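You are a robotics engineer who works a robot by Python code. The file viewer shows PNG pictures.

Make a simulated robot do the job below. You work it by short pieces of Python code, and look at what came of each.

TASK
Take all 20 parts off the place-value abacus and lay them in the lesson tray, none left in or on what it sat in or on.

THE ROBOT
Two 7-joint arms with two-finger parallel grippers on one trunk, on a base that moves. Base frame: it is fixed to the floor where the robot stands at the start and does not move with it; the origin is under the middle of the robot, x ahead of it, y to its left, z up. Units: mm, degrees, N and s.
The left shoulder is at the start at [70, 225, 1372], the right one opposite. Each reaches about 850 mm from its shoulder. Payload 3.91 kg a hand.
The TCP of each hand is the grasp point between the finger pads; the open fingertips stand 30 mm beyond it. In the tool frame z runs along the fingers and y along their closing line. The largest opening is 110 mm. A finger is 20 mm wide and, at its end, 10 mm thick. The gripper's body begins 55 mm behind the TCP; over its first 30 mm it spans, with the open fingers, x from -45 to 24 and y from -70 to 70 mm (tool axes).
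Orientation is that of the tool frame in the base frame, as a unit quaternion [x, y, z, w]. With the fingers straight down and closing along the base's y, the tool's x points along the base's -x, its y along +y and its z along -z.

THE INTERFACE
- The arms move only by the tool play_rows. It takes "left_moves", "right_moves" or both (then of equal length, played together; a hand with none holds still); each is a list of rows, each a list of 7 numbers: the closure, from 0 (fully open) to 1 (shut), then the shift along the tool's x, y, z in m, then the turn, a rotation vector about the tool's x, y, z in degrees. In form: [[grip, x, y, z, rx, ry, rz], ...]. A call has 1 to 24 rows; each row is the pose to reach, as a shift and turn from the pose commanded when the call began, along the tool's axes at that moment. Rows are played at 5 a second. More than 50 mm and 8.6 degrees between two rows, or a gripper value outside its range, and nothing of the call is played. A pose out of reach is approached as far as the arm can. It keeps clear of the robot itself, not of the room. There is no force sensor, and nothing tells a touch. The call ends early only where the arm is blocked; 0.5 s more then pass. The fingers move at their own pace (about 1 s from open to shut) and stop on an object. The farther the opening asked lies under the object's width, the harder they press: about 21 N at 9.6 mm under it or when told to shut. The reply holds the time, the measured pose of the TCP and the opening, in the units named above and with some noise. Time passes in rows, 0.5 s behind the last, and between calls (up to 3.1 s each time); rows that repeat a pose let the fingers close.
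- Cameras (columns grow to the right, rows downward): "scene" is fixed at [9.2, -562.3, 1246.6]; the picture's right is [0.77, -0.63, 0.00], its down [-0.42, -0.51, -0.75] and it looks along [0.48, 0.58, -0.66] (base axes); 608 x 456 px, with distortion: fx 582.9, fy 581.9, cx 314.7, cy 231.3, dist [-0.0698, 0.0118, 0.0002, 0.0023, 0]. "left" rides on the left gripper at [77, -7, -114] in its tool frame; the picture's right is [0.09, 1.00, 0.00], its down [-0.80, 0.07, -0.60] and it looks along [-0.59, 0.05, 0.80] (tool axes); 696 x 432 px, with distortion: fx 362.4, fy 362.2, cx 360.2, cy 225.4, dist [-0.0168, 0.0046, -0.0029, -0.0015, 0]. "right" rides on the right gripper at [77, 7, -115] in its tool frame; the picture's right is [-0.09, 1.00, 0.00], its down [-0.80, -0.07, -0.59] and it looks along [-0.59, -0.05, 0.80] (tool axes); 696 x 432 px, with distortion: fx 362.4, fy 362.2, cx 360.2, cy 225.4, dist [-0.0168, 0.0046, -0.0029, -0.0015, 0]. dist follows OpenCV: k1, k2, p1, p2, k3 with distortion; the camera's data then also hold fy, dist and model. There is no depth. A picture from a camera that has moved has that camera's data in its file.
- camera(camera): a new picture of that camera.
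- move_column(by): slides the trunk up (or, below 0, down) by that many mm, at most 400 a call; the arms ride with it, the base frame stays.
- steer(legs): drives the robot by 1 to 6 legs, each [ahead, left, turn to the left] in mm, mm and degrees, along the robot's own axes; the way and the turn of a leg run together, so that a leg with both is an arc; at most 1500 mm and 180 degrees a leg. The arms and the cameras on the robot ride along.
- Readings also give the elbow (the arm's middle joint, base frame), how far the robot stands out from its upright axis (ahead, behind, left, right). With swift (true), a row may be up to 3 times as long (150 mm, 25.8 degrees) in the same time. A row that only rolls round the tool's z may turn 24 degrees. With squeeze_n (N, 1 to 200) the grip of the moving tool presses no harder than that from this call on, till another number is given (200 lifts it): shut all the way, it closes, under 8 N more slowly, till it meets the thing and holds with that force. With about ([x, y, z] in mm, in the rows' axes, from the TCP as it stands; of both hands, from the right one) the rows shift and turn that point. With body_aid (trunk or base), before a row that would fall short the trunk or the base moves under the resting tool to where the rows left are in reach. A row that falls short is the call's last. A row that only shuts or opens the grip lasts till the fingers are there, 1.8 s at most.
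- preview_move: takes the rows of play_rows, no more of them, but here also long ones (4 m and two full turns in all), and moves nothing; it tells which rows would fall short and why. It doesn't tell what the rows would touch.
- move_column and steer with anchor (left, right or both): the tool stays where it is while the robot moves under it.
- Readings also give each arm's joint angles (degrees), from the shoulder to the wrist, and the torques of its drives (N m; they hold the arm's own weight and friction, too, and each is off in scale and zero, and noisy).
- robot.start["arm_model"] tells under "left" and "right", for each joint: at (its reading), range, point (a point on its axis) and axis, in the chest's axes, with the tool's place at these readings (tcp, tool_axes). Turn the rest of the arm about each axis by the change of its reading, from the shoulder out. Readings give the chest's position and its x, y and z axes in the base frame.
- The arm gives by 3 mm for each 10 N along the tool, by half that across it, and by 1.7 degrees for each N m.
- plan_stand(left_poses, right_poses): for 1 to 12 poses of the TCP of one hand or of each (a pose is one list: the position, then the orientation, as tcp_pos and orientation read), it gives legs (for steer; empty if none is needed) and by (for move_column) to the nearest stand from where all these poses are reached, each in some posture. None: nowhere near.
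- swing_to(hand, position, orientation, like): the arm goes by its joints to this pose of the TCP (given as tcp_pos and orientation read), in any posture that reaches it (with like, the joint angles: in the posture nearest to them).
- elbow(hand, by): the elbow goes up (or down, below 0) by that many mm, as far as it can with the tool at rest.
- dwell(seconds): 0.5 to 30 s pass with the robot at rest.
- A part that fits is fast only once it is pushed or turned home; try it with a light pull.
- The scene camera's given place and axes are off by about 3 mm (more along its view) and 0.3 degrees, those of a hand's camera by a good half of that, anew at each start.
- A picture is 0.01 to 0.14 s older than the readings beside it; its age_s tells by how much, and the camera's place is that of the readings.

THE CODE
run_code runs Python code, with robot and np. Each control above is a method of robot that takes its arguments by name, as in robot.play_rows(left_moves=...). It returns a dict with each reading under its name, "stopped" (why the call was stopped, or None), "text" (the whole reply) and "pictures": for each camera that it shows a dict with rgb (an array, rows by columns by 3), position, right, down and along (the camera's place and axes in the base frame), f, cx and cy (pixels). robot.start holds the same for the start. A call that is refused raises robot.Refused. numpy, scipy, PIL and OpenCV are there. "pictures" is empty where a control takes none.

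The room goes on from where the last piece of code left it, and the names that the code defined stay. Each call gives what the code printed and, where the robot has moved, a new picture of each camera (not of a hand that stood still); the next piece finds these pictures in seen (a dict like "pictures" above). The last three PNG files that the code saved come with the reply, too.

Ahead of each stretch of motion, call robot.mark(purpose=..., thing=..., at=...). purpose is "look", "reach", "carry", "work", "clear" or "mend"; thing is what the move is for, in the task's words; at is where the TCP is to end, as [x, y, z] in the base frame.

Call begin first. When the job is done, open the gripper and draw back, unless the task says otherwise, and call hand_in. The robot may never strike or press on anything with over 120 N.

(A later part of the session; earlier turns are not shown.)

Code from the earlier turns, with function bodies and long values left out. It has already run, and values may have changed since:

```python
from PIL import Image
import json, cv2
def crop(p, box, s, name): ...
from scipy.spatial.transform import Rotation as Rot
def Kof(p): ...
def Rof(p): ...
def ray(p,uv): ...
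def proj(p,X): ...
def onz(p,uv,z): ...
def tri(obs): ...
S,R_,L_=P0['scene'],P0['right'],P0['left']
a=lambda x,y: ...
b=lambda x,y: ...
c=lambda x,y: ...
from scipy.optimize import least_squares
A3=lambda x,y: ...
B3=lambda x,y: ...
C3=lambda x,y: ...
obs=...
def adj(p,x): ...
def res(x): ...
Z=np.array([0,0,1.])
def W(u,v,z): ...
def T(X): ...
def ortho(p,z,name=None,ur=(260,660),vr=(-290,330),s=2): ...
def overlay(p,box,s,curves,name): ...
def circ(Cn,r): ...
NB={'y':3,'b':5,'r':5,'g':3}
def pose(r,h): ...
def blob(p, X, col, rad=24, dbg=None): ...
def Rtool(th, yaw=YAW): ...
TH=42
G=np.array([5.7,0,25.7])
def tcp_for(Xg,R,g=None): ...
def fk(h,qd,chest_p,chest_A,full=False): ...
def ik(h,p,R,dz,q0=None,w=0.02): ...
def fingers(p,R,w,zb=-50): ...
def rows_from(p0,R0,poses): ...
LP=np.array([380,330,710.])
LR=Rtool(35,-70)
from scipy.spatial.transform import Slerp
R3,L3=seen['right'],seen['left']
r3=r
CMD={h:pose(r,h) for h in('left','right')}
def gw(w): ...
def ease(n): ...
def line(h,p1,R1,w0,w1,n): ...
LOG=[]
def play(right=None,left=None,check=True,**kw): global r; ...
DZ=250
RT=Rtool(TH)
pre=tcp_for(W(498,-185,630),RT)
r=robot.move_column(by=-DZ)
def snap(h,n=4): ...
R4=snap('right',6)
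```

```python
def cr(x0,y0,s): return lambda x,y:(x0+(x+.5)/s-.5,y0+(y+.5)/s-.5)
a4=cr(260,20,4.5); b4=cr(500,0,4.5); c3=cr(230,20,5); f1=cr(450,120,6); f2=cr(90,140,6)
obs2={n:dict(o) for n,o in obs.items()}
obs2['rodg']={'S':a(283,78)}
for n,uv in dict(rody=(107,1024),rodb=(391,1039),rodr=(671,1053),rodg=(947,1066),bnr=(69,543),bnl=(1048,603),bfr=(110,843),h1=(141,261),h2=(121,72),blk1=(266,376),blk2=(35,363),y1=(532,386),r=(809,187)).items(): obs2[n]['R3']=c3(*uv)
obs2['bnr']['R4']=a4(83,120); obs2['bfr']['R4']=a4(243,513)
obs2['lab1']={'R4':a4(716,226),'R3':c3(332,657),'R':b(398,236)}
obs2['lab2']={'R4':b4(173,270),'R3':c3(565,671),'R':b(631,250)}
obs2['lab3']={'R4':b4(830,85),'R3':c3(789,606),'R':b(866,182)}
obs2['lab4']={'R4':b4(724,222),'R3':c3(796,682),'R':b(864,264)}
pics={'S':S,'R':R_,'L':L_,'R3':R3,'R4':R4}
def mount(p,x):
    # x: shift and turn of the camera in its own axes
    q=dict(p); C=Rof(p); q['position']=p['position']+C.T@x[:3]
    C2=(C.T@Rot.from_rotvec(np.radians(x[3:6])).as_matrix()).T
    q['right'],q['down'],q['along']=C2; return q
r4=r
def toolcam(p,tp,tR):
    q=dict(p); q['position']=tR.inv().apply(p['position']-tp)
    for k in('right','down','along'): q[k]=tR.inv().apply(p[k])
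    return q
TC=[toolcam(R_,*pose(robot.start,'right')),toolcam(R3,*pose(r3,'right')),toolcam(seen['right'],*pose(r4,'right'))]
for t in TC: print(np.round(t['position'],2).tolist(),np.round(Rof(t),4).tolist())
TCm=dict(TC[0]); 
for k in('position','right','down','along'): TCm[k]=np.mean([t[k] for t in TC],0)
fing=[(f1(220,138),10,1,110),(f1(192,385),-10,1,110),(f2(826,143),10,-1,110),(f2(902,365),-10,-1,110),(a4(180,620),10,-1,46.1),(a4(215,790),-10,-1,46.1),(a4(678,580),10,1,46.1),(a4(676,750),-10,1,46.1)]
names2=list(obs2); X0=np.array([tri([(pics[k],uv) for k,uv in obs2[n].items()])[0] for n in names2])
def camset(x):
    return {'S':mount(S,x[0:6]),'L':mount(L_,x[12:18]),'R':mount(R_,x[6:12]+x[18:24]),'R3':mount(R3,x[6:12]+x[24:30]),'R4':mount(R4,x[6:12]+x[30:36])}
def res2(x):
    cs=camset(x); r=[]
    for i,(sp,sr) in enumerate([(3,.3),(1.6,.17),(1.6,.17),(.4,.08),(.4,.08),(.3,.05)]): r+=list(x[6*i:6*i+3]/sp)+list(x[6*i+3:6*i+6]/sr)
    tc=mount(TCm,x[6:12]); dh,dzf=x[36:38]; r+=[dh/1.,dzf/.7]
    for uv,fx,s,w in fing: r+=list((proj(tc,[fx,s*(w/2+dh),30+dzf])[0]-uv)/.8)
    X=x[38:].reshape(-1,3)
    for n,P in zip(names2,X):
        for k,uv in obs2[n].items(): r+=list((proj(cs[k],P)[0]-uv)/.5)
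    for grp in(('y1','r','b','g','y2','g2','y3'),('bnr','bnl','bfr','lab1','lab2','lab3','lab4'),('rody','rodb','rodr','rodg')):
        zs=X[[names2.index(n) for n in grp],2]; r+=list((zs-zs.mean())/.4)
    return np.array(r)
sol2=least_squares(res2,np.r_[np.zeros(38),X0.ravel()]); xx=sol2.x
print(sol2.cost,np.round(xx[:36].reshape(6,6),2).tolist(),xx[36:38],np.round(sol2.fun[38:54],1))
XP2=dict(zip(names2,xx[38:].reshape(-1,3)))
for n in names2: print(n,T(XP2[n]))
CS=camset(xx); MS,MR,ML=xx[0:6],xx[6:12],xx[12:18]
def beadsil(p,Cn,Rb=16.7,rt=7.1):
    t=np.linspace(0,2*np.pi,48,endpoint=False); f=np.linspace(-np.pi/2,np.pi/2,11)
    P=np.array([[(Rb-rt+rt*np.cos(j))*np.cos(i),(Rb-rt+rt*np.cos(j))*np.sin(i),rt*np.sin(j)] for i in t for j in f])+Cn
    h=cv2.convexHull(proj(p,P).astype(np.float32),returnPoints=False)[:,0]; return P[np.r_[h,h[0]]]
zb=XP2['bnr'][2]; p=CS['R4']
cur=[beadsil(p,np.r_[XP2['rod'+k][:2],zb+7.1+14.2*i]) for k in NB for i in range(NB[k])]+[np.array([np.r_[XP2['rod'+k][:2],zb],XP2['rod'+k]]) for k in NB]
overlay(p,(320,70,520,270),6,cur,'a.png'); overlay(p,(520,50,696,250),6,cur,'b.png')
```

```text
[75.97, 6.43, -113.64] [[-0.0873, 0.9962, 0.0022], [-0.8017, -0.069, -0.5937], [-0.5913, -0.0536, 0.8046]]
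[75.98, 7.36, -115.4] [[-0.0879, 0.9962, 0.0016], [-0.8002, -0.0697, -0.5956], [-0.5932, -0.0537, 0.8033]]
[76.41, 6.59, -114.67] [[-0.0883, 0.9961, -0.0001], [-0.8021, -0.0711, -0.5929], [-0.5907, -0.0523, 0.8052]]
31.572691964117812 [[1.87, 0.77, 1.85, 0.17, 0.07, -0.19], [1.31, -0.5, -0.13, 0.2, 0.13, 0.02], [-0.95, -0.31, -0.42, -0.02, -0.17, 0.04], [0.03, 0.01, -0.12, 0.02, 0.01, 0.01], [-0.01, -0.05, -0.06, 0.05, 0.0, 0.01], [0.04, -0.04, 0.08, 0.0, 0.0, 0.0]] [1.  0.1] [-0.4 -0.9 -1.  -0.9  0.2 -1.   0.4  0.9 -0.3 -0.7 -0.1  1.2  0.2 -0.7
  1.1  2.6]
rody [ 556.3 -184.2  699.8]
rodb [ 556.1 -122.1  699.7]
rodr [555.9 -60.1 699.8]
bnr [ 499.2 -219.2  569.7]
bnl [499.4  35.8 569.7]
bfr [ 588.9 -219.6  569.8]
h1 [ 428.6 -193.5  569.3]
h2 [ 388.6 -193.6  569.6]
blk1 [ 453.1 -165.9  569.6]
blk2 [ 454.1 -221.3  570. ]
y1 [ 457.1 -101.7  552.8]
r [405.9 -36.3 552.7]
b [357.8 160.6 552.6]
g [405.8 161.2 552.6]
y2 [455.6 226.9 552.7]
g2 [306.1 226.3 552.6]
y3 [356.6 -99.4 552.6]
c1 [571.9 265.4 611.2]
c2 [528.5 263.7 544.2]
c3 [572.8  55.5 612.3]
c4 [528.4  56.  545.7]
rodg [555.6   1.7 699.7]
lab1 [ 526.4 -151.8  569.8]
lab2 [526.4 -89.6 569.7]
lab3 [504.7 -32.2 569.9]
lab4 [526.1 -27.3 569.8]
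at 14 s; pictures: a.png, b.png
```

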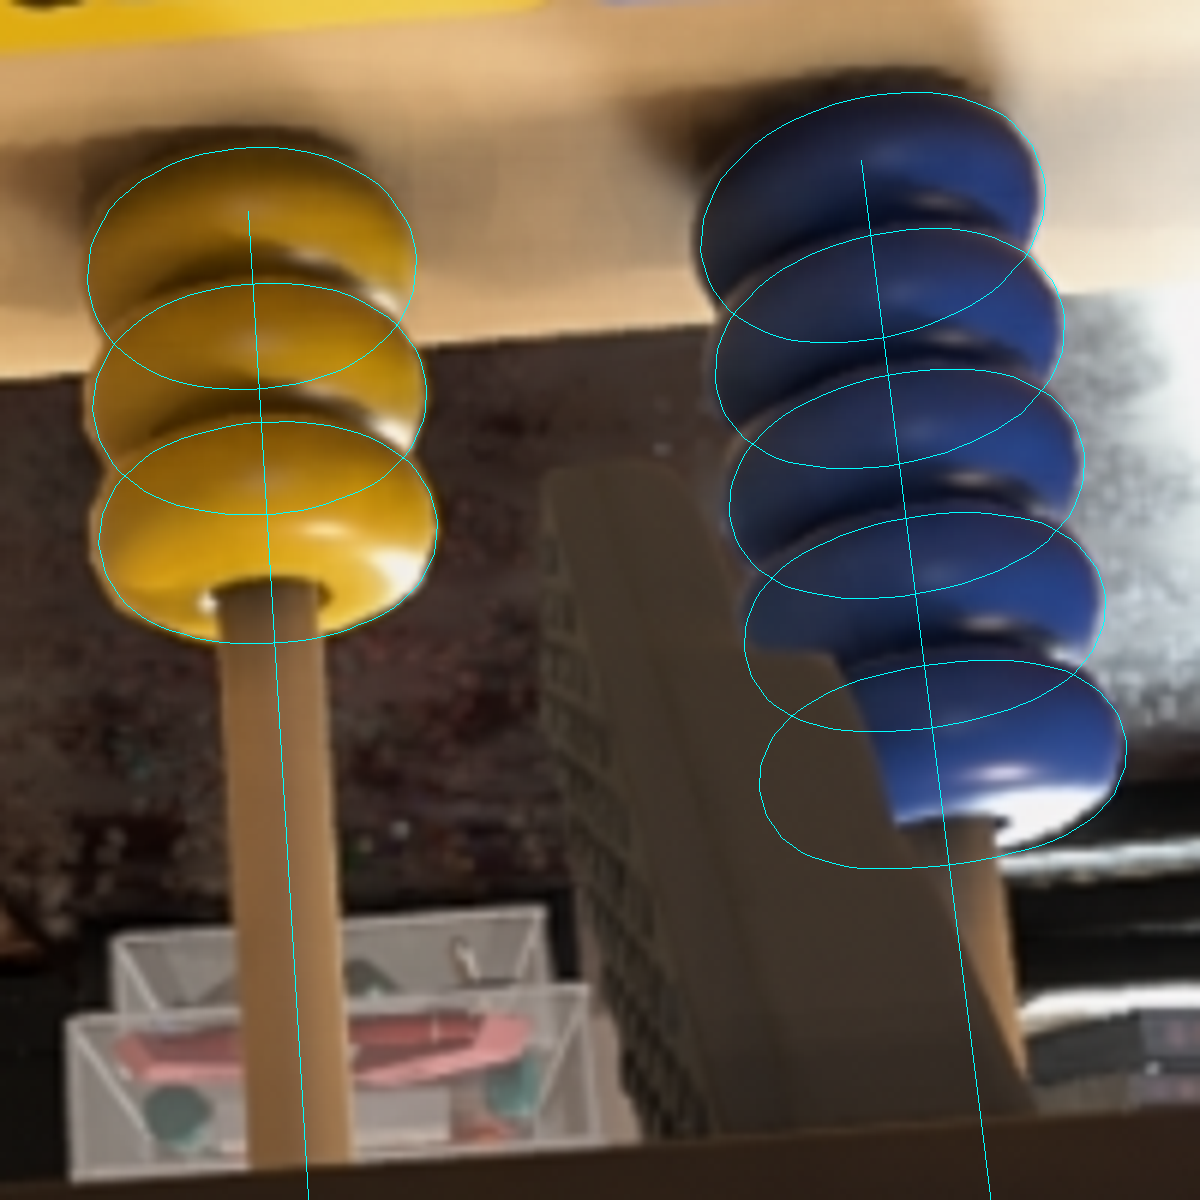

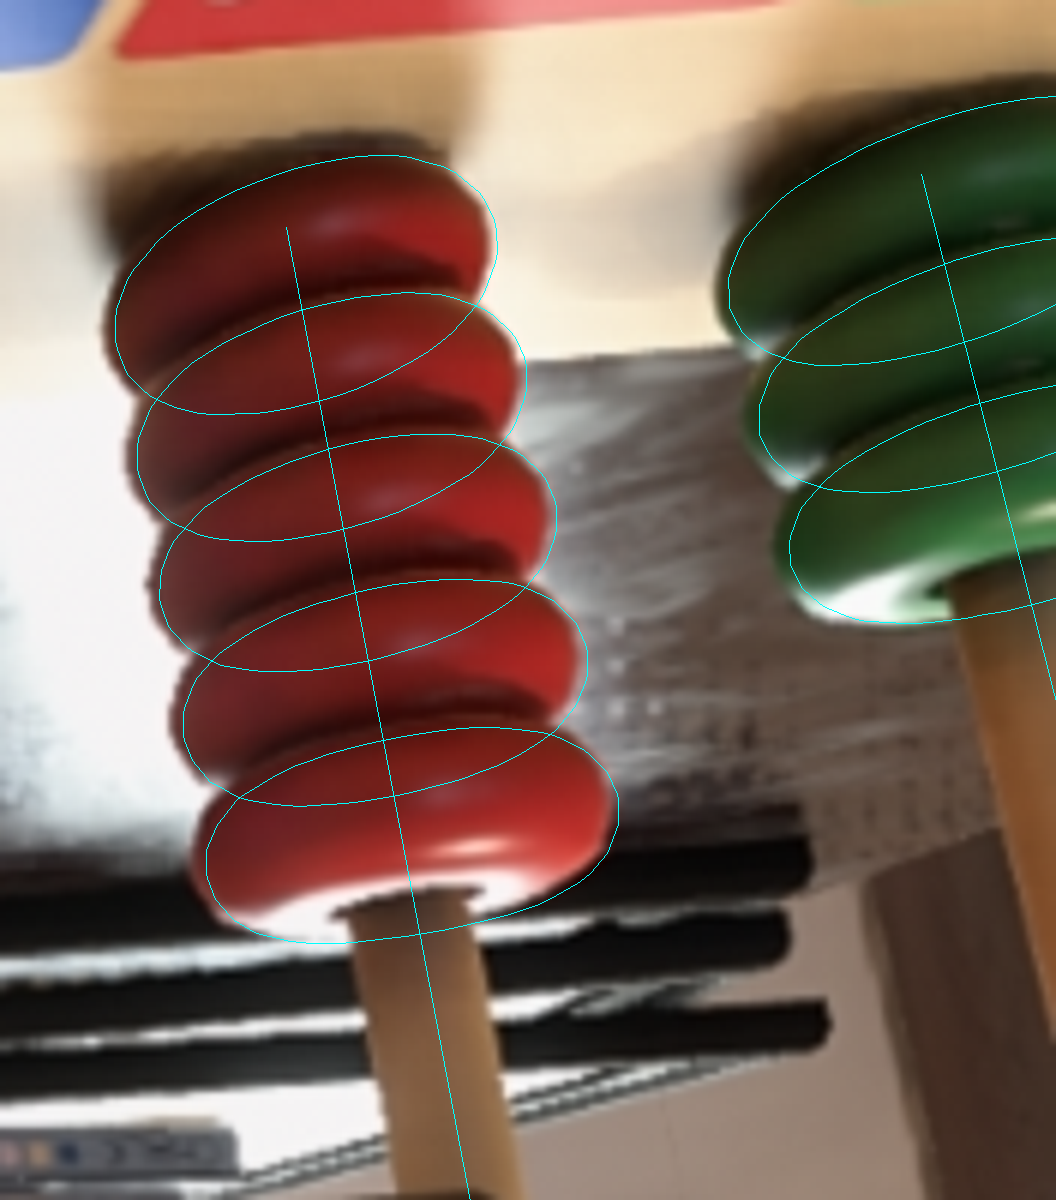

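```python
CT=np.array([76.4,6.8,-114.7]); CR=np.mean([Rof(t) for t in TC],0)
def tcp_from_pic(p):
    Rm=Rot.from_matrix(Rof(p).T@CR); return p['position']-Rm.apply(CT),Rm
pe,Re=tcp_from_pic(R4); print(pe,r['right_tcp_pos'],np.degrees((Re*RT.inv()).as_rotvec()))
CMD['right']=((2*pe+np.array(r['right_tcp_pos']))/3,Re); CMD['left']=pose(r,'left')
ZB=569.6; ZF=540.0; PITCH=14.1
RODUV={'y':(556.3,-184.5),'b':(556.2,-122.5),'r':(556.0,-60.5),'g':(555.8,1.5)}
COL={'y':'yellow','b':'blue','r':'red','g':'green'}
def dense(wp,rad):
    wp=[np.array(w,float) for w in wp]; P=[wp[0]]
    def seg(a,b):
        n=max(1,int(np.linalg.norm(b-a)/.5)); return [a+(b-a)*t for t in np.arange(1,n+1)/n]
    for i in range(1,len(wp)-1):
        a,b_,c_=P[-1],wp[i],wp[i+1]; la,lc=np.linalg.norm(b_-a),np.linalg.norm(c_-b_)
        ri=rad[i-1]; r1,r2=(ri if isinstance(ri,tuple) else (ri,ri))
        r1=min(r1,la*.999); r2=min(r2,lc*(.999 if i==len(wp)-2 else .6))
        s=b_+(a-b_)/la*r1; e=b_+(c_-b_)/lc*r2; P+=seg(a,s)
        n=max(2,int((r1+r2)/.5)); P+=[(1-t)**2*s+2*t*(1-t)*b_+t*t*e for t in np.arange(1,n+1)/n]
    P+=seg(P[-1],wp[-1]); P=np.array(P); keep=np.r_[True,np.linalg.norm(np.diff(P,axis=0),axis=1)>1e-3]
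    return P[keep]
def timed(P,vmax=210,acc=450,dec=260,alat=450,cap=None):
    ds=np.linalg.norm(np.diff(P,axis=0),axis=1); s=np.r_[0,np.cumsum(ds)]
    tn=np.diff(P,axis=0)/ds[:,None]; k=np.r_[0,np.linalg.norm(np.diff(tn,axis=0),axis=1)/(.5*(ds[1:]+ds[:-1])),0]
    v=np.minimum(vmax,np.sqrt(alat/np.maximum(k,1e-6)))
    if cap: v=np.minimum(v,[cap(p) for p in P])
    v[0]=v[-1]=0
    for i in range(1,len(v)): v[i]=min(v[i],np.sqrt(v[i-1]**2+2*acc*ds[i-1]))
    for i in range(len(v)-2,-1,-1): v[i]=min(v[i],np.sqrt(v[i+1]**2+2*dec*ds[i]))
    t=np.r_[0,np.cumsum(2*ds/(v[1:]+v[:-1]))]; n=int(np.ceil(t[-1]/.2)); tt=np.arange(1,n+1)/n*t[-1]
    return np.c_[[np.interp(tt,t,P[:,j]) for j in range(3)]].T
def here(g=None): 
    p,R=CMD['right']; return T(p+R.apply(G if g is None else g))
def bead_rows(P,w): return [(gw(w),tcp_for(W(*x),RT),RT) for x in P]
WOPEN,WGRIP,WREL=46,27,42
def beadz(i): return ZB+7.0+PITCH*i
u,v=RODUV['y']; tgt=np.array([u,v,beadz(2)])
P=timed(dense([here(),tgt+[-22,0,8],tgt],[15]),vmax=120,dec=160); print(P)
robot.mark(purpose='reach',thing='top yellow bead',at=tcp_for(W(*tgt),RT).tolist())
play(right=bead_rows(P,WOPEN))
p=mount(snap('right',3),MR)
overlay(p,(230,60,500,270),4.5,[beadsil(p,W(u,v,beadz(i)),17) for i in range(3)]+fingers(*CMD['right'],48,0),'a.png')
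```

```text
[ 454.4 -257.5  653.9] [454.4, -257.4, 654.1] [-0.2  0.1  0.1]
[[ 506.4 -186.3  627.9]
 [ 522.2 -185.3  619.4]
 [ 536.8 -184.6  612.3]
 [ 547.6 -184.5  608. ]
 [ 554.1 -184.5  605.6]
 [ 556.3 -184.5  604.8]]
right n 6 err uvz [ 0.   1.  -1.5] rot [-0.2  0.1 -0.1] w 46.1 elbow [96.9, -78.1, 823.0] t 16.0
!! None {"right joints allow a turn about the tool's z of": [40.0, -260.0]}
at 16 s; pictures: scene, right, a.png
```

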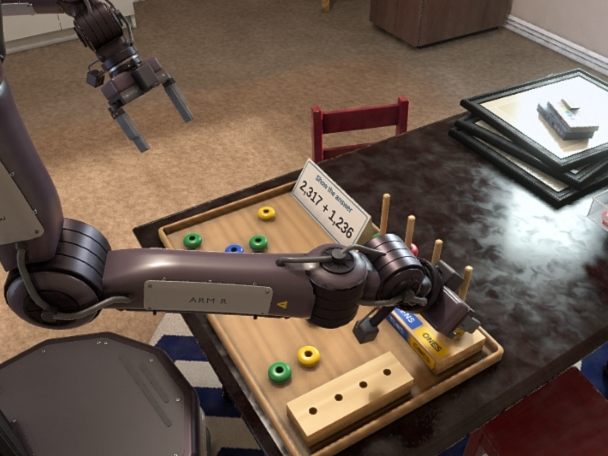

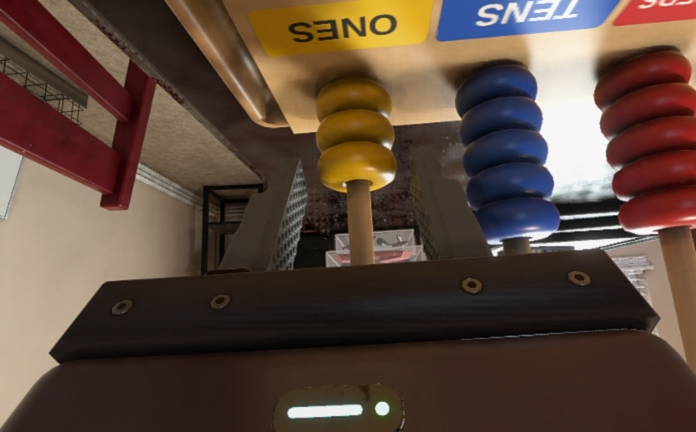

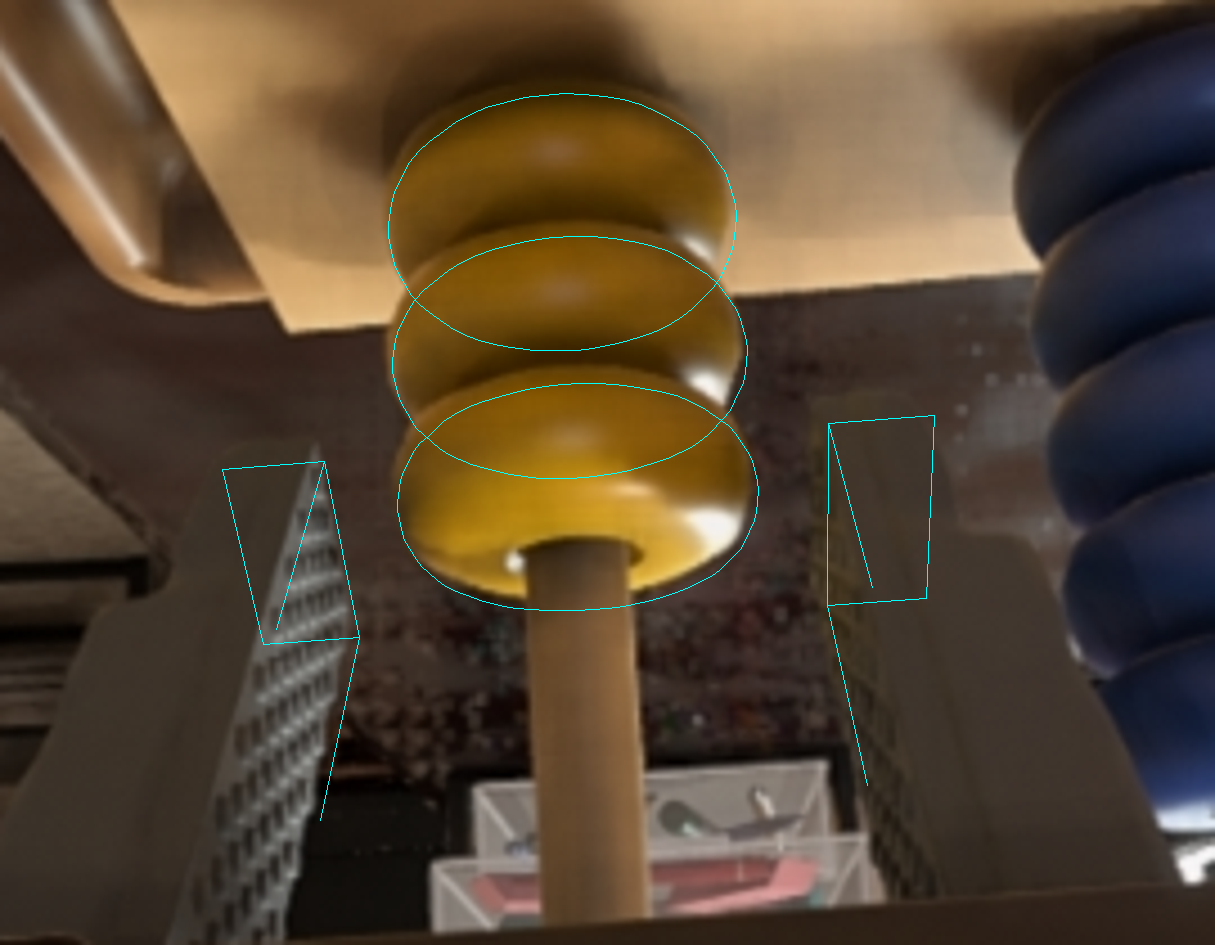

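```python
r3["left joints allow a turn about the tool's z of"]=0; r3["right joints allow a turn about the tool's z of"]=0
play(right=bead_rows([here()],WGRIP),check=False)
pg=r['pictures'].get('right') or robot.camera(camera='right')['pictures']['right']
crop(pg,(230,60,500,270),4,'a.png')
assert 29<r['right_gripper_width']<36
top=np.array([u,v,722.])
P=timed(dense([here(),top],[]),vmax=130,acc=250,dec=300); print(P[:,2])
robot.mark(purpose='carry',thing='top yellow bead',at=tcp_for(W(*top),RT).tolist())
play(right=bead_rows(P,WGRIP))
```

```text
right n 1 err uvz [-0.2  0.6 -0.4] rot [-0.3 -0.3 -0.1] w 34.4 elbow [98.7, -80.5, 821.9] t 17.3
[609.6 624.2 647.8 673.4 698.7 716.2 722. ]
right n 7 err uvz [-0.1  0.1 -0.5] rot [-0.3 -0.2 -0.3] w 34.4 elbow [104.7, -67.5, 823.2] t 19.5
at 20 s; pictures: scene, right, a.png
```

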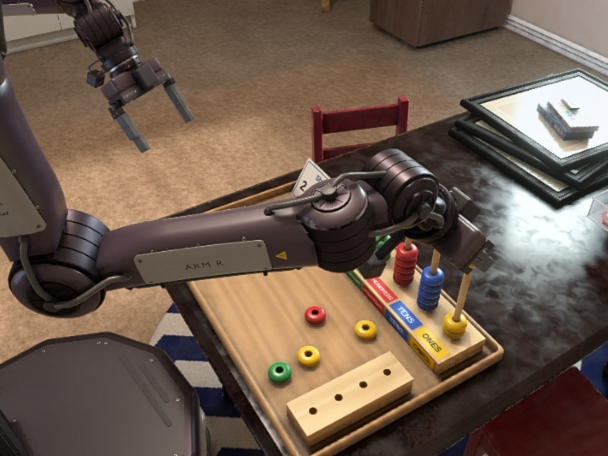

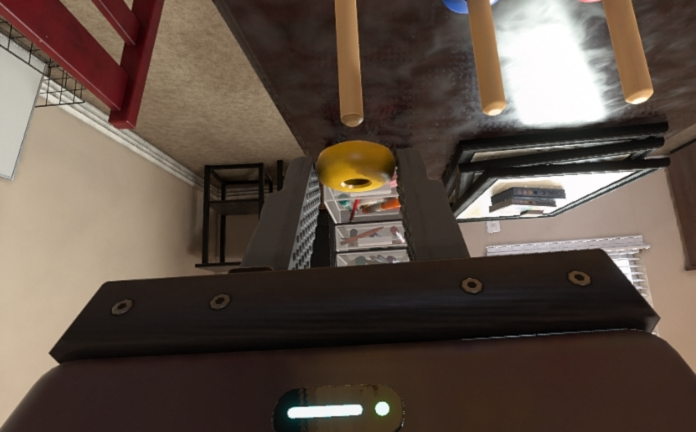

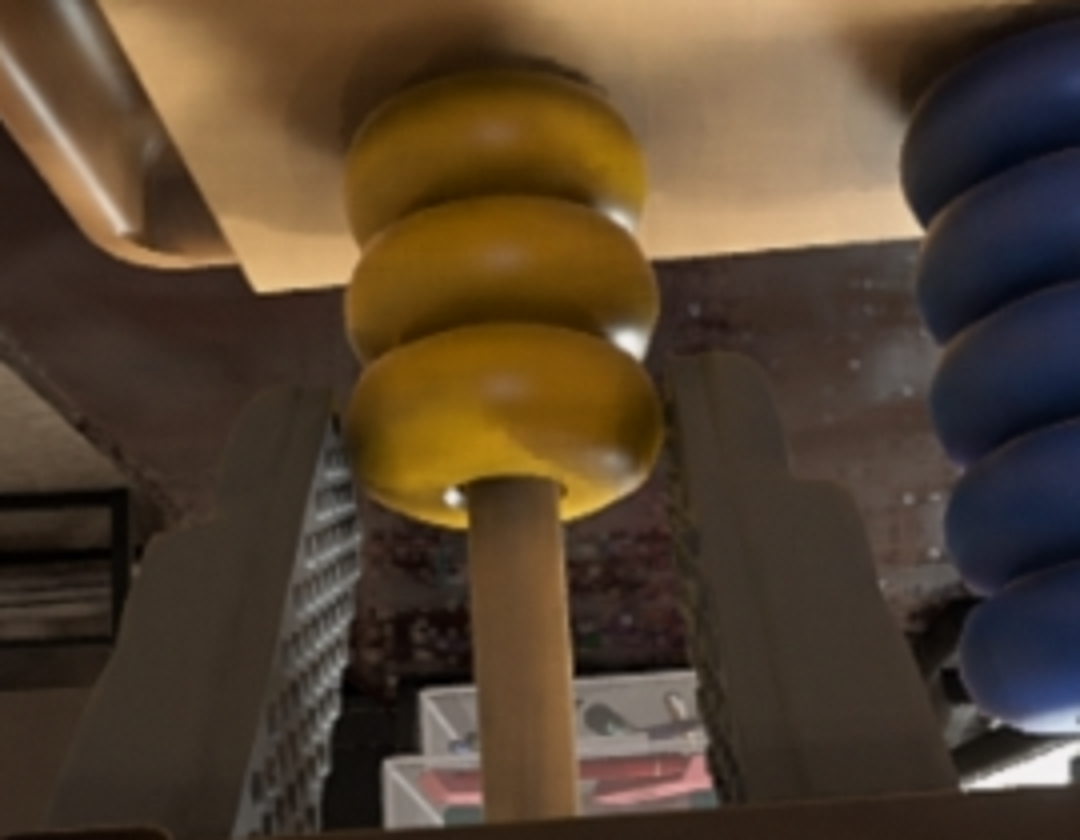

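```python
ZP=547.4
def cap_place(slot):
    return lambda p: 45+3.0*np.linalg.norm(p-slot)
slot=np.array([462,-40,ZP]); h=here()
P=timed(dense([h,[505,h[1]+.15*(slot[1]-h[1]),724],slot+[0,0,38],slot],[35,(50,28)]),cap=cap_place(slot)); print(P)
robot.mark(purpose='carry',thing='yellow bead into the lesson tray',at=tcp_for(W(*slot),RT).tolist())
play(right=bead_rows(P,WGRIP))
pg=robot.camera(camera='right')['pictures']['right']; crop(pg,(200,40,520,270),3.5,'a.png')
robot.mark(purpose='clear',thing='yellow bead',at=tcp_for(W(*slot),RT).tolist())
play(right=bead_rows([slot],WREL),check=False)
pg=robot.camera(camera='right')['pictures']['right']; crop(pg,(200,40,520,270),3.5,'b.png')
```

```text
[[ 549.3 -181.6  722.3]
 [ 528.6 -172.4  722.6]
 [ 507.4 -156.9  714.7]
 [ 496.  -137.   694.8]
 [ 487.3 -112.2  666.9]
 [ 478.6  -87.3  638.8]
 [ 470.1  -63.2  610.9]
 [ 464.5  -47.1  585.5]
 [ 462.2  -40.6  564.9]
 [ 462.   -40.   551.8]
 [ 462.   -40.   547.4]]
right n 11 err uvz [ 0.5  2.1 -1. ] rot [-0.  -0.3 -0. ] w 34.4 elbow [1.5, -36.9, 830.7] t 22.6
right n 1 err uvz [ 0.5  2.6 -1.4] rot [-0.1 -0.3  0.1] w 42.2 elbow [1.5, -36.9, 830.7] t 23.4
at 23 s; pictures: scene, right, a.png, b.png
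```

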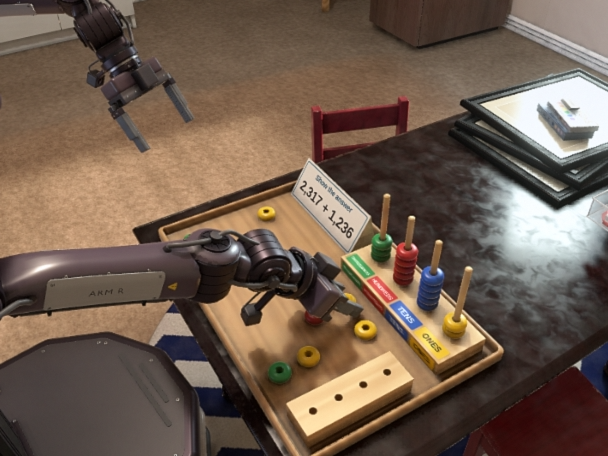

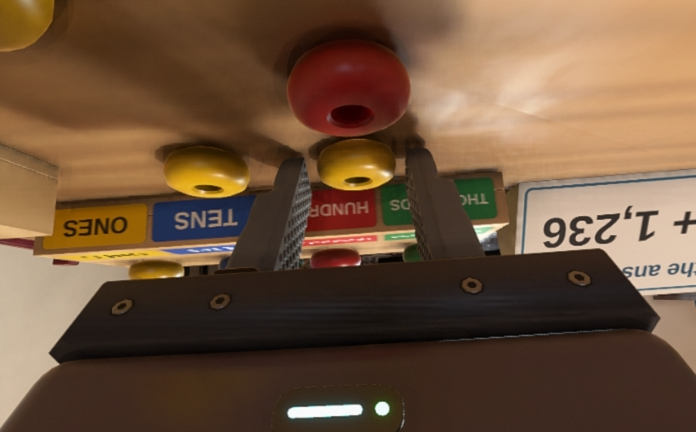

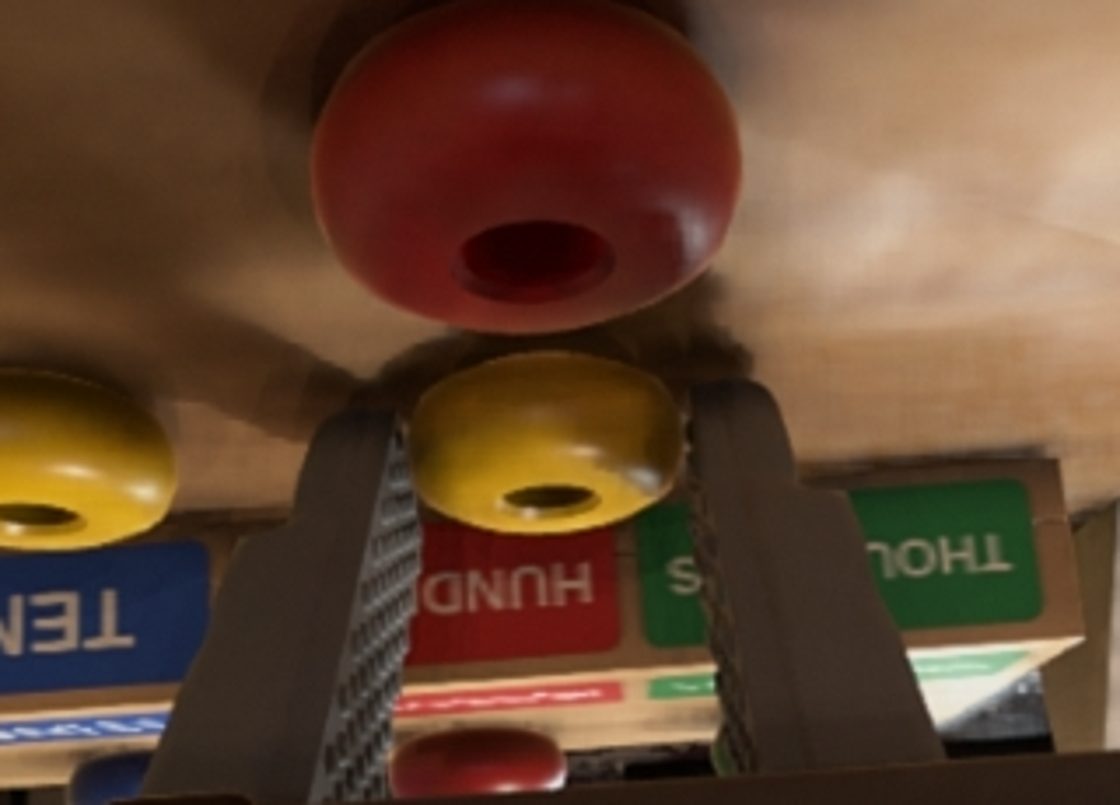

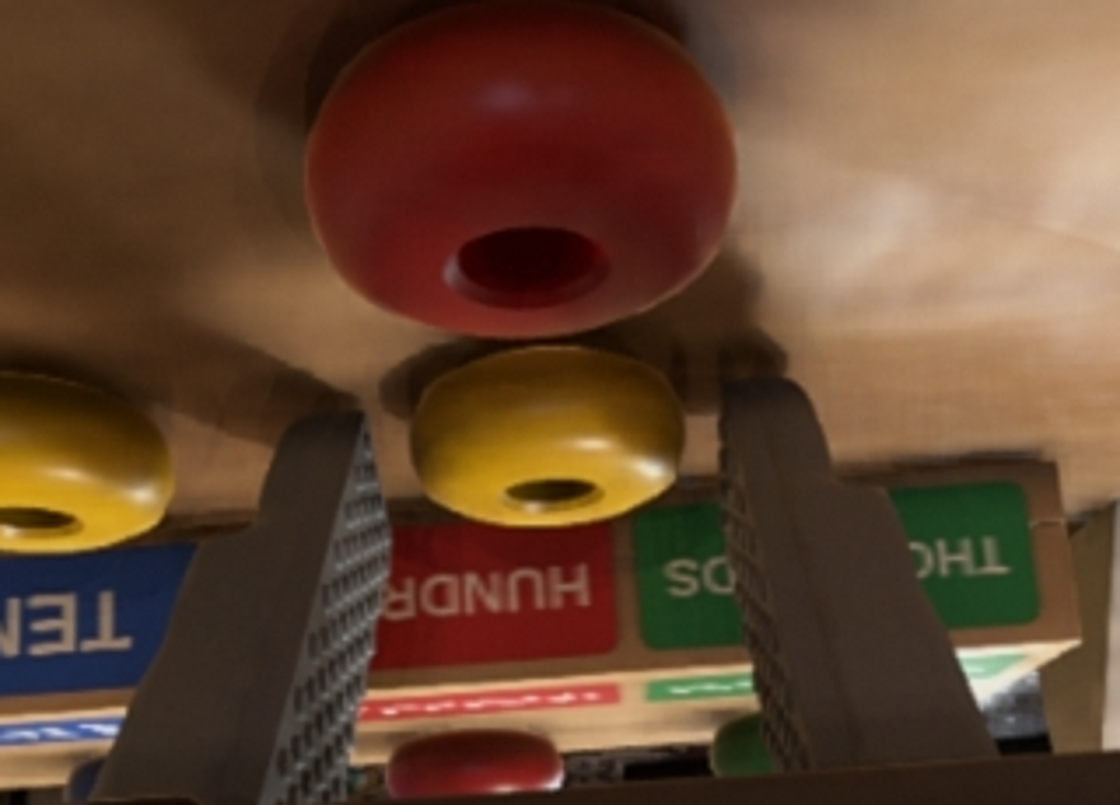

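```python
CMD['right']=(CMD['right'][0],Rot.from_rotvec(np.radians([-.18,-.18,-.08]))*CMD['right'][1])
ZP=546.8; BIAS=np.array([0,.6,-.5]); GERR=[]
def rod_offset(p):
    return None
def reach_bead(k,i):
    u,v=RODUV[k]; tgt=np.array([u,v,beadz(i)])-BIAS; h=here()
    zp=max(594,tgt[2]+10); up=np.array([h[0],h[1],max(584,.5*(h[2]+zp))]); pre=np.array([498,tgt[1],zp])
    if abs(h[1]-tgt[1])<25 and h[0]>440: wp=[h,[h[0],h[1],zp-4],[max(h[0]+25,510),tgt[1],zp],tgt]; rad=[(30,18),(10,20)]
    else: wp=[h,up,pre,tgt]; rad=[(up[2]-h[2]-12,45),(45,24)]
    P=timed(dense(wp,rad),cap=lambda p:40+2.6*np.linalg.norm(p-tgt))
    ws=np.interp(np.arange(len(P)),[0,1,3],[WREL,WREL,WOPEN])
    rows=[(gw(w),tcp_for(W(*x),RT),RT) for w,x in zip(ws,P)]
    robot.mark(purpose='reach',thing=COL[k]+' bead on the abacus',at=rows[-1][1].tolist())
    play(right=rows); return tgt
def bead_in_pic(p,k):
    return p
def grip_bead(k,i):
    global BIAS
    p,R=pose(r,'right'); e=T(p+R.apply(G))-np.r_[RODUV[k],beadz(i)]; GERR.append(e); print('  off bead',e)
    if abs(e[1])>2.6 or abs(e[0])>3 or abs(e[2])>3: raise RuntimeError('off target')
    BIAS=BIAS+.35*e
    play(right=bead_rows([here()],WGRIP),check=False)
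    assert 31.5<r['right_gripper_width']<37.5
    return robot.camera(camera='right')['pictures']['right']
def carry_bead(k,su,sv):
    h=here(); slot=np.array([su,sv,ZP]); top=np.array([h[0],h[1],730.])
    midu=min(505,.5*(505+su)+15)
    wp=[h,top,[midu,h[1]+.2*(sv-h[1]),728],slot+[0,0,40],slot]
    def cap(p):
        on=np.hypot(*(p-h)[:2])<.3
        return min(45+3.0*np.linalg.norm(p-slot),150 if on else 999)
    P=timed(dense(wp,[(14,20),(28,45),(50,28)]),cap=cap,alat=350)
    rows=bead_rows(P,WGRIP)
    robot.mark(purpose='carry',thing=COL[k]+' bead into the lesson tray',at=rows[-1][1].tolist())
    play(right=rows); assert 31.5<r['right_gripper_width']<37.5
    robot.mark(purpose='clear',thing=COL[k]+' bead',at=rows[-1][1].tolist())
    play(right=bead_rows([slot],WREL),check=False)
    return P
reach_bead('y',1); pg=grip_bead('y',1); crop(pg,(230,60,500,270),3,'a.png')
print(carry_bead('y',406,-102))
```

```text
right n 10 err uvz [-1.   0.  -1.5] rot [0.1 0.3 0. ] w 46.2 elbow [83.1, -116.8, 824.9] t 25.9
  off bead [-1.1 -0.5 -1.1]
right n 1 err uvz [-0.8 -0.4 -2. ] rot [ 0.   0.2 -0. ] w 34.2 elbow [83.1, -116.8, 824.9] t 26.6
right n 17 err uvz [ 0.7  0.3 -0.7] rot [ 0.1 -0.1 -0.1] w 34.2 elbow [-47.2, -38.6, 847.1] t 30.4
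right n 1 err uvz [-1.   0.6 -0.6] rot [ 0.1 -0.2  0. ] w 42.1 elbow [-44.0, -38.2, 844.6] t 31.4
[[ 556.3 -185.1  599.7]
 [ 556.3 -185.1  624.4]
 [ 556.3 -185.1  653.5]
 [ 556.3 -185.1  682.7]
 [ 556.3 -185.1  707.7]
 [ 554.7 -184.8  722.9]
 [ 542.3 -182.4  729.3]
 [ 514.8 -177.1  729. ]
 [ 490.5 -172.1  727.7]
 [ 470.5 -164.   716.4]
 [ 452.5 -149.9  688.6]
 [ 437.  -133.9  654.6]
 [ 421.5 -118.   620.5]
 [ 410.7 -106.8  590. ]
 [ 406.3 -102.3  566.4]
 [ 406.  -102.   551.7]
 [ 406.  -102.   546.8]]
at 31 s; pictures: scene, right, a.png
```

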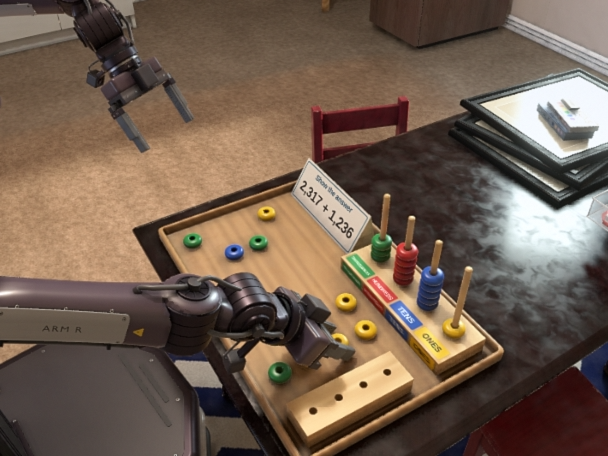

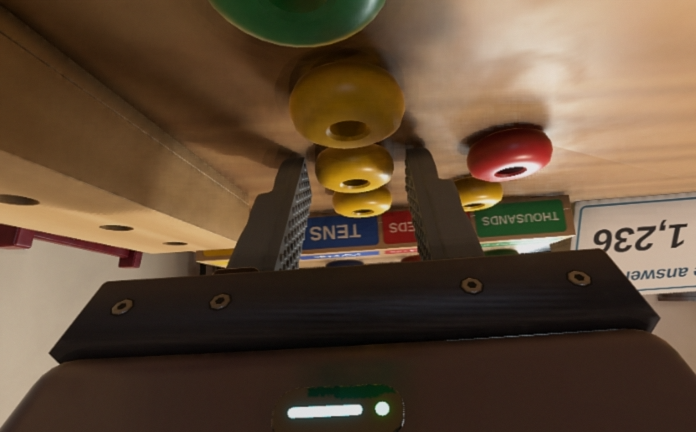

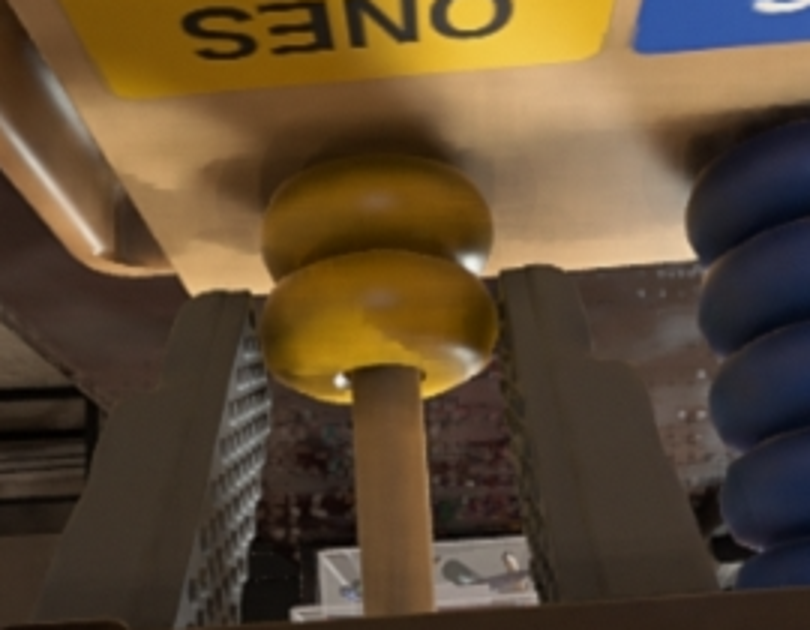

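```python
def shift(img,X,half=9,ref=None):
    ref=S['rgb'] if ref is None else ref
    u,v=np.round(proj(CS['S'],X)[0]).astype(int); s=5; m=6
    t=cv2.resize(ref[v-half:v+half+1,u-half:u+half+1],None,fx=s,fy=s,interpolation=cv2.INTER_CUBIC)
    w=cv2.resize(img[v-half-m:v+half+m+1,u-half-m:u+half+m+1],None,fx=s,fy=s,interpolation=cv2.INTER_CUBIC)
    _,mx,_,loc=cv2.minMaxLoc(cv2.matchTemplate(w,t,cv2.TM_CCOEFF_NORMED)); return (round(loc[0]/s-m,1),round(loc[1]/s-m,1),round(mx,2))
def check():
    img=robot.camera(camera='scene')['pictures']['scene']['rgb']
    print({n:shift(img,XP2[n]) for n in('rody','rodb','rodr','rodg','bnr','bfr','bnl')})
check()
def beadz(i): return ZB+7.0+PITCH*i+(.4 if i==0 else 0)
reach_bead('y',0); pg=grip_bead('y',0); crop(pg,(230,60,500,270),3,'a.png')
carry_bead('y',356,-40); check()
```

```text
{'rody': (0.0, 0.4, 0.99), 'rodb': (0.2, 0.4, 0.99), 'rodr': (0.2, 0.4, 0.99), 'rodg': (0.4, 0.2, 0.99), 'bnr': (-0.2, 0.6, 1.0), 'bfr': (0.4, 0.6, 0.98), 'bnl': (0.2, 0.0, 0.99)}
right n 9 err uvz [ 0.2  0.6 -1.6] rot [ 0.   0.1 -0.1] w 46.3 elbow [85.9, -119.9, 824.0] t 33.8
  off bead [ 0.5  0.1 -0.7]
right n 1 err uvz [ 0.4  0.4 -1.6] rot [-0.2  0.1 -0.2] w 34.2 elbow [85.9, -119.9, 824.0] t 35.0
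right n 19 err uvz [ 1.2  0.3 -0.8] rot [ 0.1 -0.2 -0.2] w 34.2 elbow [-88.9, -33.9, 868.7] t 39.1
right n 1 err uvz [ 1.  -0.1 -0.2] rot [ 0.2  0.  -0.2] w 41.6 elbow [-91.4, -35.5, 868.7] t 39.9
{'rody': (0.4, 0.4, 0.99), 'rodb': (0.6, 0.4, 0.99), 'rodr': (0.4, 0.4, 0.99), 'rodg': (0.6, 0.2, 0.99), 'bnr': (0.4, 0.4, 0.99), 'bfr': (0.6, 0.4, 1.0), 'bnl': (0.4, 0.2, 0.99)}
at 40 s; pictures: scene, right, a.png
```

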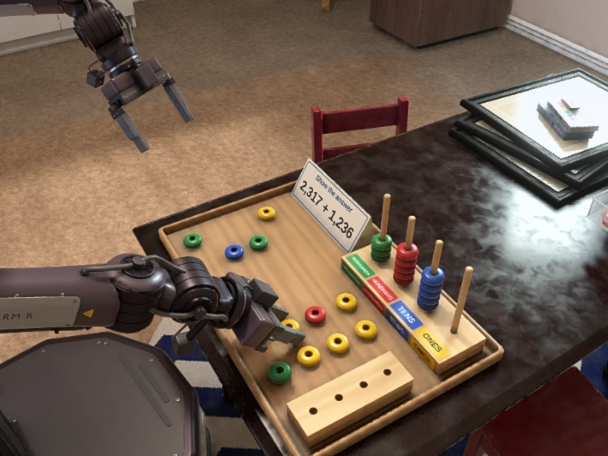

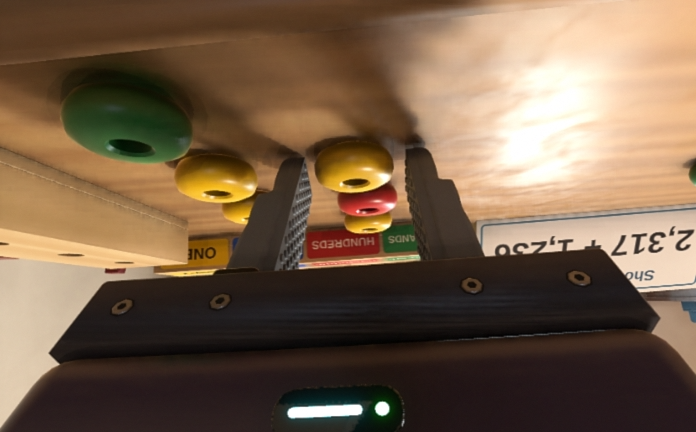

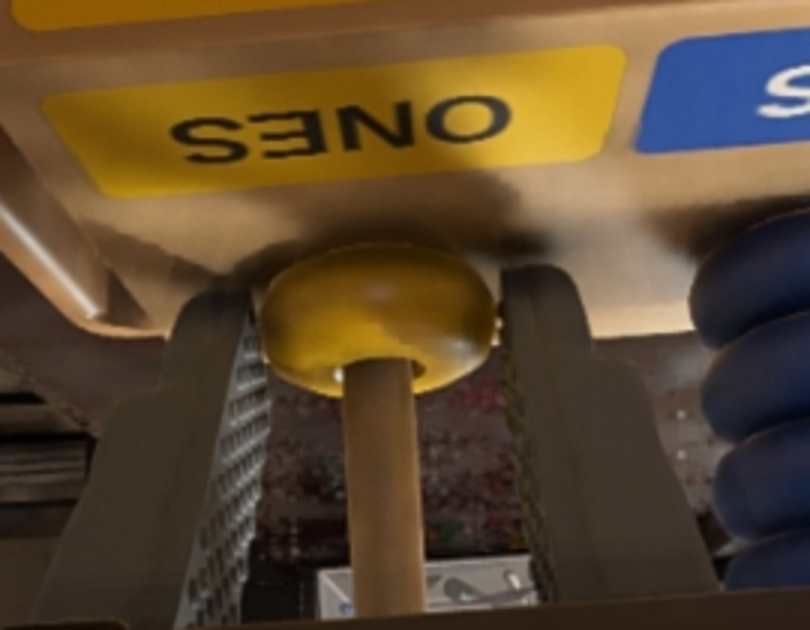

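```python
ROD0=dict(RODUV)
def check():
    img=robot.camera(camera='scene')['pictures']['scene']['rgb']; out={}
    for k in 'ybrg':
        X=XP2['rod'+k]; s=shift(img,X,half=7)
        if s[2]>.9:
            d=T(onz(CS['S'],proj(CS['S'],X)[0]+s[:2],X[2])-X)[:2]; out[k]=np.round(d,1); RODUV[k]=tuple(np.array(ROD0[k])+d)
    print('rod shift',out,'base',[shift(img,XP2[n]) for n in('bnr','bfr')])
check()
ims=[]
def do(k,i,su,sv):
    reach_bead(k,i); pg=grip_bead(k,i); carry_bead(k,su,sv)
    p2=robot.camera(camera='right')['pictures']['right']
    ims.append(np.hstack([pg['rgb'][70:270,230:490],p2['rgb'][70:270,230:490]])); check()
def sheet():
    im=Image.fromarray(np.vstack(ims)); im.resize((im.width*2,im.height*2),Image.BICUBIC).save('a.png'); ims.clear()
do('b',4,470,17); do('b',3,429,17); sheet()
```

```text
rod shift {'y': array([-0. , -0.8]), 'b': array([ 0.2, -1. ]), 'r': array([-0. , -0.9]), 'g': array([ 0.5, -0.8])} base [(0.4, 0.4, 0.99), (0.6, 0.4, 1.0)]
right n 11 err uvz [ 0.4 -0.8 -2.6] rot [ 0.   0.1 -0.1] w 46.1 elbow [67.5, -101.3, 821.4] t 42.6
  off bead [ 0.6 -1.3 -1.4]
right n 1 err uvz [ 0.7 -0.5 -2.2] rot [-0.1 -0.1 -0.2] w 34.2 elbow [67.5, -101.3, 821.4] t 43.5
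right n 15 err uvz [-0.   0.6 -0. ] rot [-0.  -0.1 -0. ] w 34.2 elbow [15.0, -73.4, 824.2] t 47.6
right n 1 err uvz [-0.4  1.7 -0.7] rot [ 0.3  0.3 -0.1] w 42.2 elbow [14.1, -75.7, 826.2] t 48.5
rod shift {'y': array([ 0.2, -1.3]), 'b': array([ 0.4, -1.6]), 'r': array([ 0.2, -1.6]), 'g': array([ 0.8, -1.5])} base [(0.8, 0.8, 0.99), (1.0, 0.8, 1.0)]
right n 10 err uvz [-0.2  0.5 -1.3] rot [ 0.   0.  -0.1] w 46.3 elbow [63.5, -135.7, 826.2] t 50.7
  off bead [-0.2  0.5  0.4]
right n 1 err uvz [-0.1  0.4 -1.2] rot [ 0.   0.  -0.1] w 34.1 elbow [60.9, -133.2, 827.1] t 51.5
right n 16 err uvz [ 0.2  1.4 -0.2] rot [ 0.  -0.1 -0.1] w 34.1 elbow [-12.4, -99.9, 835.5] t 55.1
right n 1 err uvz [ 0.2 -0.3 -1.4] rot [ 0.4  0.4 -0.2] w 42.2 elbow [-15.8, -101.6, 833.8] t 55.9
rod shift {'y': array([ 0.2, -1.3]), 'b': array([ 0.4, -1.6]), 'r': array([ 0.2, -1.6]), 'g': array([ 0.8, -1.5])} base [(0.8, 0.8, 0.99), (1.0, 0.8, 1.0)]
at 56 s; pictures: scene, right, a.png
```

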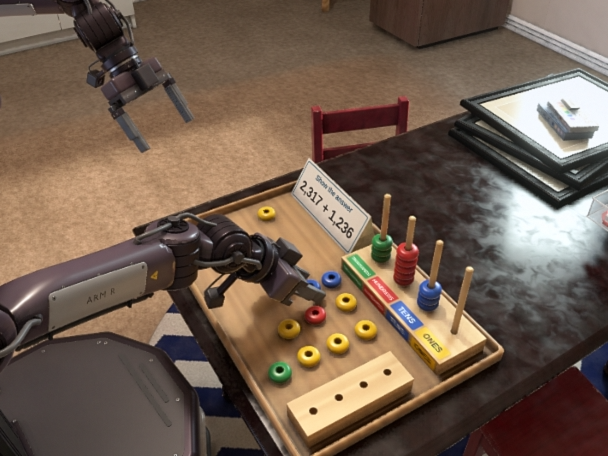

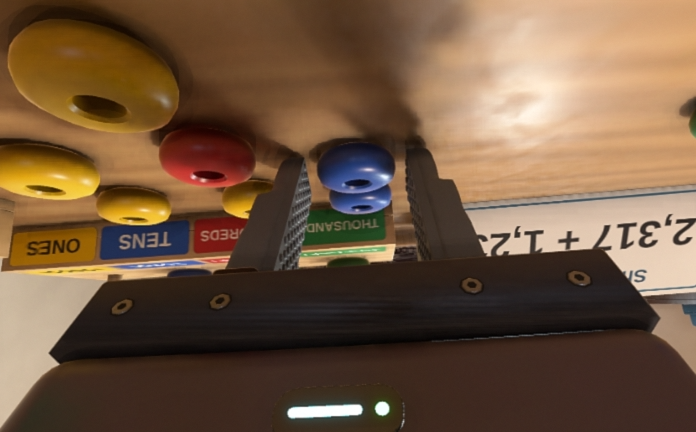

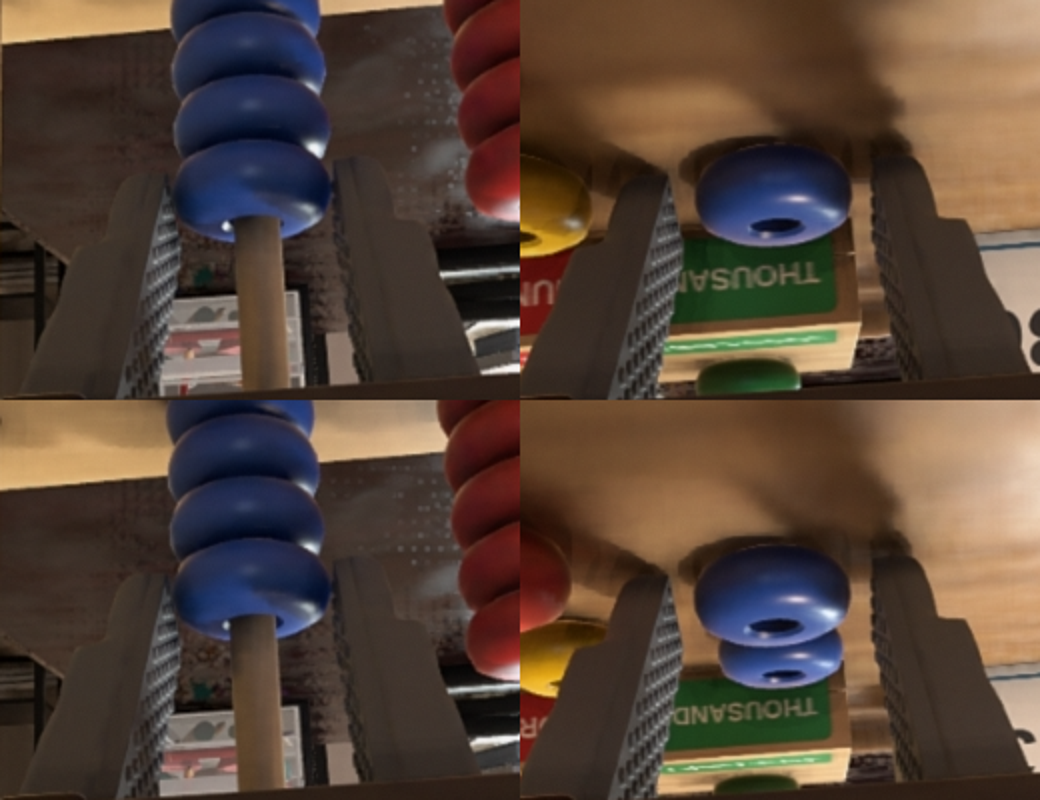

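```python
ROD0={k:(a_,b_+.5) for k,(a_,b_) in ROD0.items()}; check()
do('b',2,388,17); do('b',1,347,17); do('b',0,306,17); sheet()
```

```text
rod shift {'y': array([ 0.2, -1.3]), 'b': array([ 0.4, -1.6]), 'r': array([ 0.2, -1.6]), 'g': array([ 0.8, -1.5])} base [(0.8, 0.8, 0.99), (1.0, 0.8, 1.0)]
right n 10 err uvz [ 0.2  0.6 -1.6] rot [0.2 0.  0.1] w 46.1 elbow [61.2, -157.3, 834.4] t 58.3
  off bead [ 0.3  0.6 -0.1]
right n 1 err uvz [-1.4 -0.2 -1.1] rot [ 0.  -0.1 -0.1] w 34.3 elbow [61.2, -157.3, 834.4] t 59.1
right n 17 err uvz [-2.2  1.5 -0.6] rot [ 0.1 -0.4 -0.1] w 34.3 elbow [-45.9, -113.8, 850.1] t 62.8
right n 1 err uvz [-2.5  1.9 -0.2] rot [ 0.3 -0.1  0. ] w 41.9 elbow [-43.0, -114.2, 846.3] t 63.6
rod shift {'y': array([ 0.1, -1.8]), 'b': array([ 0.1, -1.9]), 'r': array([ 0.1, -2.1]), 'g': array([ 1. , -1.6])} base [(0.8, 1.0, 0.99), (1.0, 0.8, 1.0)]
right n 11 err uvz [-0.4 -0.4 -1.5] rot [ 0.2 -0.1 -0. ] w 46.4 elbow [66.7, -169.7, 837.6] t 66.8
  off bead [-0.4 -0.7  0.1]
right n 1 err uvz [-0.3 -0.9 -1.4] rot [ 0.1 -0.1 -0.1] w 34.2 elbow [66.7, -169.7, 837.6] t 67.8
right n 18 err uvz [2.  0.2 1.4] rot [ 0.3 -0.2 -0.1] w 34.2 elbow [-69.3, -120.5, 864.1] t 71.7
right n 1 err uvz [1.8 0.  1.1] rot [ 0.4  0.1 -0.2] w 42.1 elbow [-70.5, -124.4, 861.7] t 72.5
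rod shift {'y': array([-0.1, -2.1]), 'b': array([ 0.1, -2.4]), 'r': array([ 0.4, -2.3]), 'g': array([ 0.7, -2.1])} base [(0.8, 1.2, 0.99), (1.2, 1.0, 0.99)]
right n 11 err uvz [ 1.2 -0.1 -0.3] rot [0.4 0.  0. ] w 46.2 elbow [70.9, -178.3, 840.8] t 75.0
  off bead [ 1.3 -0.1  1.2]
right n 1 err uvz [ 1.  -0.3 -0.5] rot [0.3 0.  0.1] w 34.0 elbow [70.9, -178.3, 840.8] t 75.8
right n 20 err uvz [ 1.5 -0.4  1.4] rot [ 0.3  0.  -0.1] w 34.0 elbow [-100.2, -112.0, 878.3] t 80.1
right n 1 err uvz [ 1.2  0.1 -0.8] rot [ 0.3 -0.1 -0.1] w 42.0 elbow [-100.2, -112.0, 878.3] t 80.8
rod shift {'y': array([-1.4, -2.6]), 'b': array([-0.9, -2.8]), 'r': array([-0.2, -3. ]), 'g': array([ 0.7, -2.6])} base [(0.0, 1.6, 0.99), (1.2, 1.4, 0.95)]
at 81 s; pictures: scene, right, a.png
```

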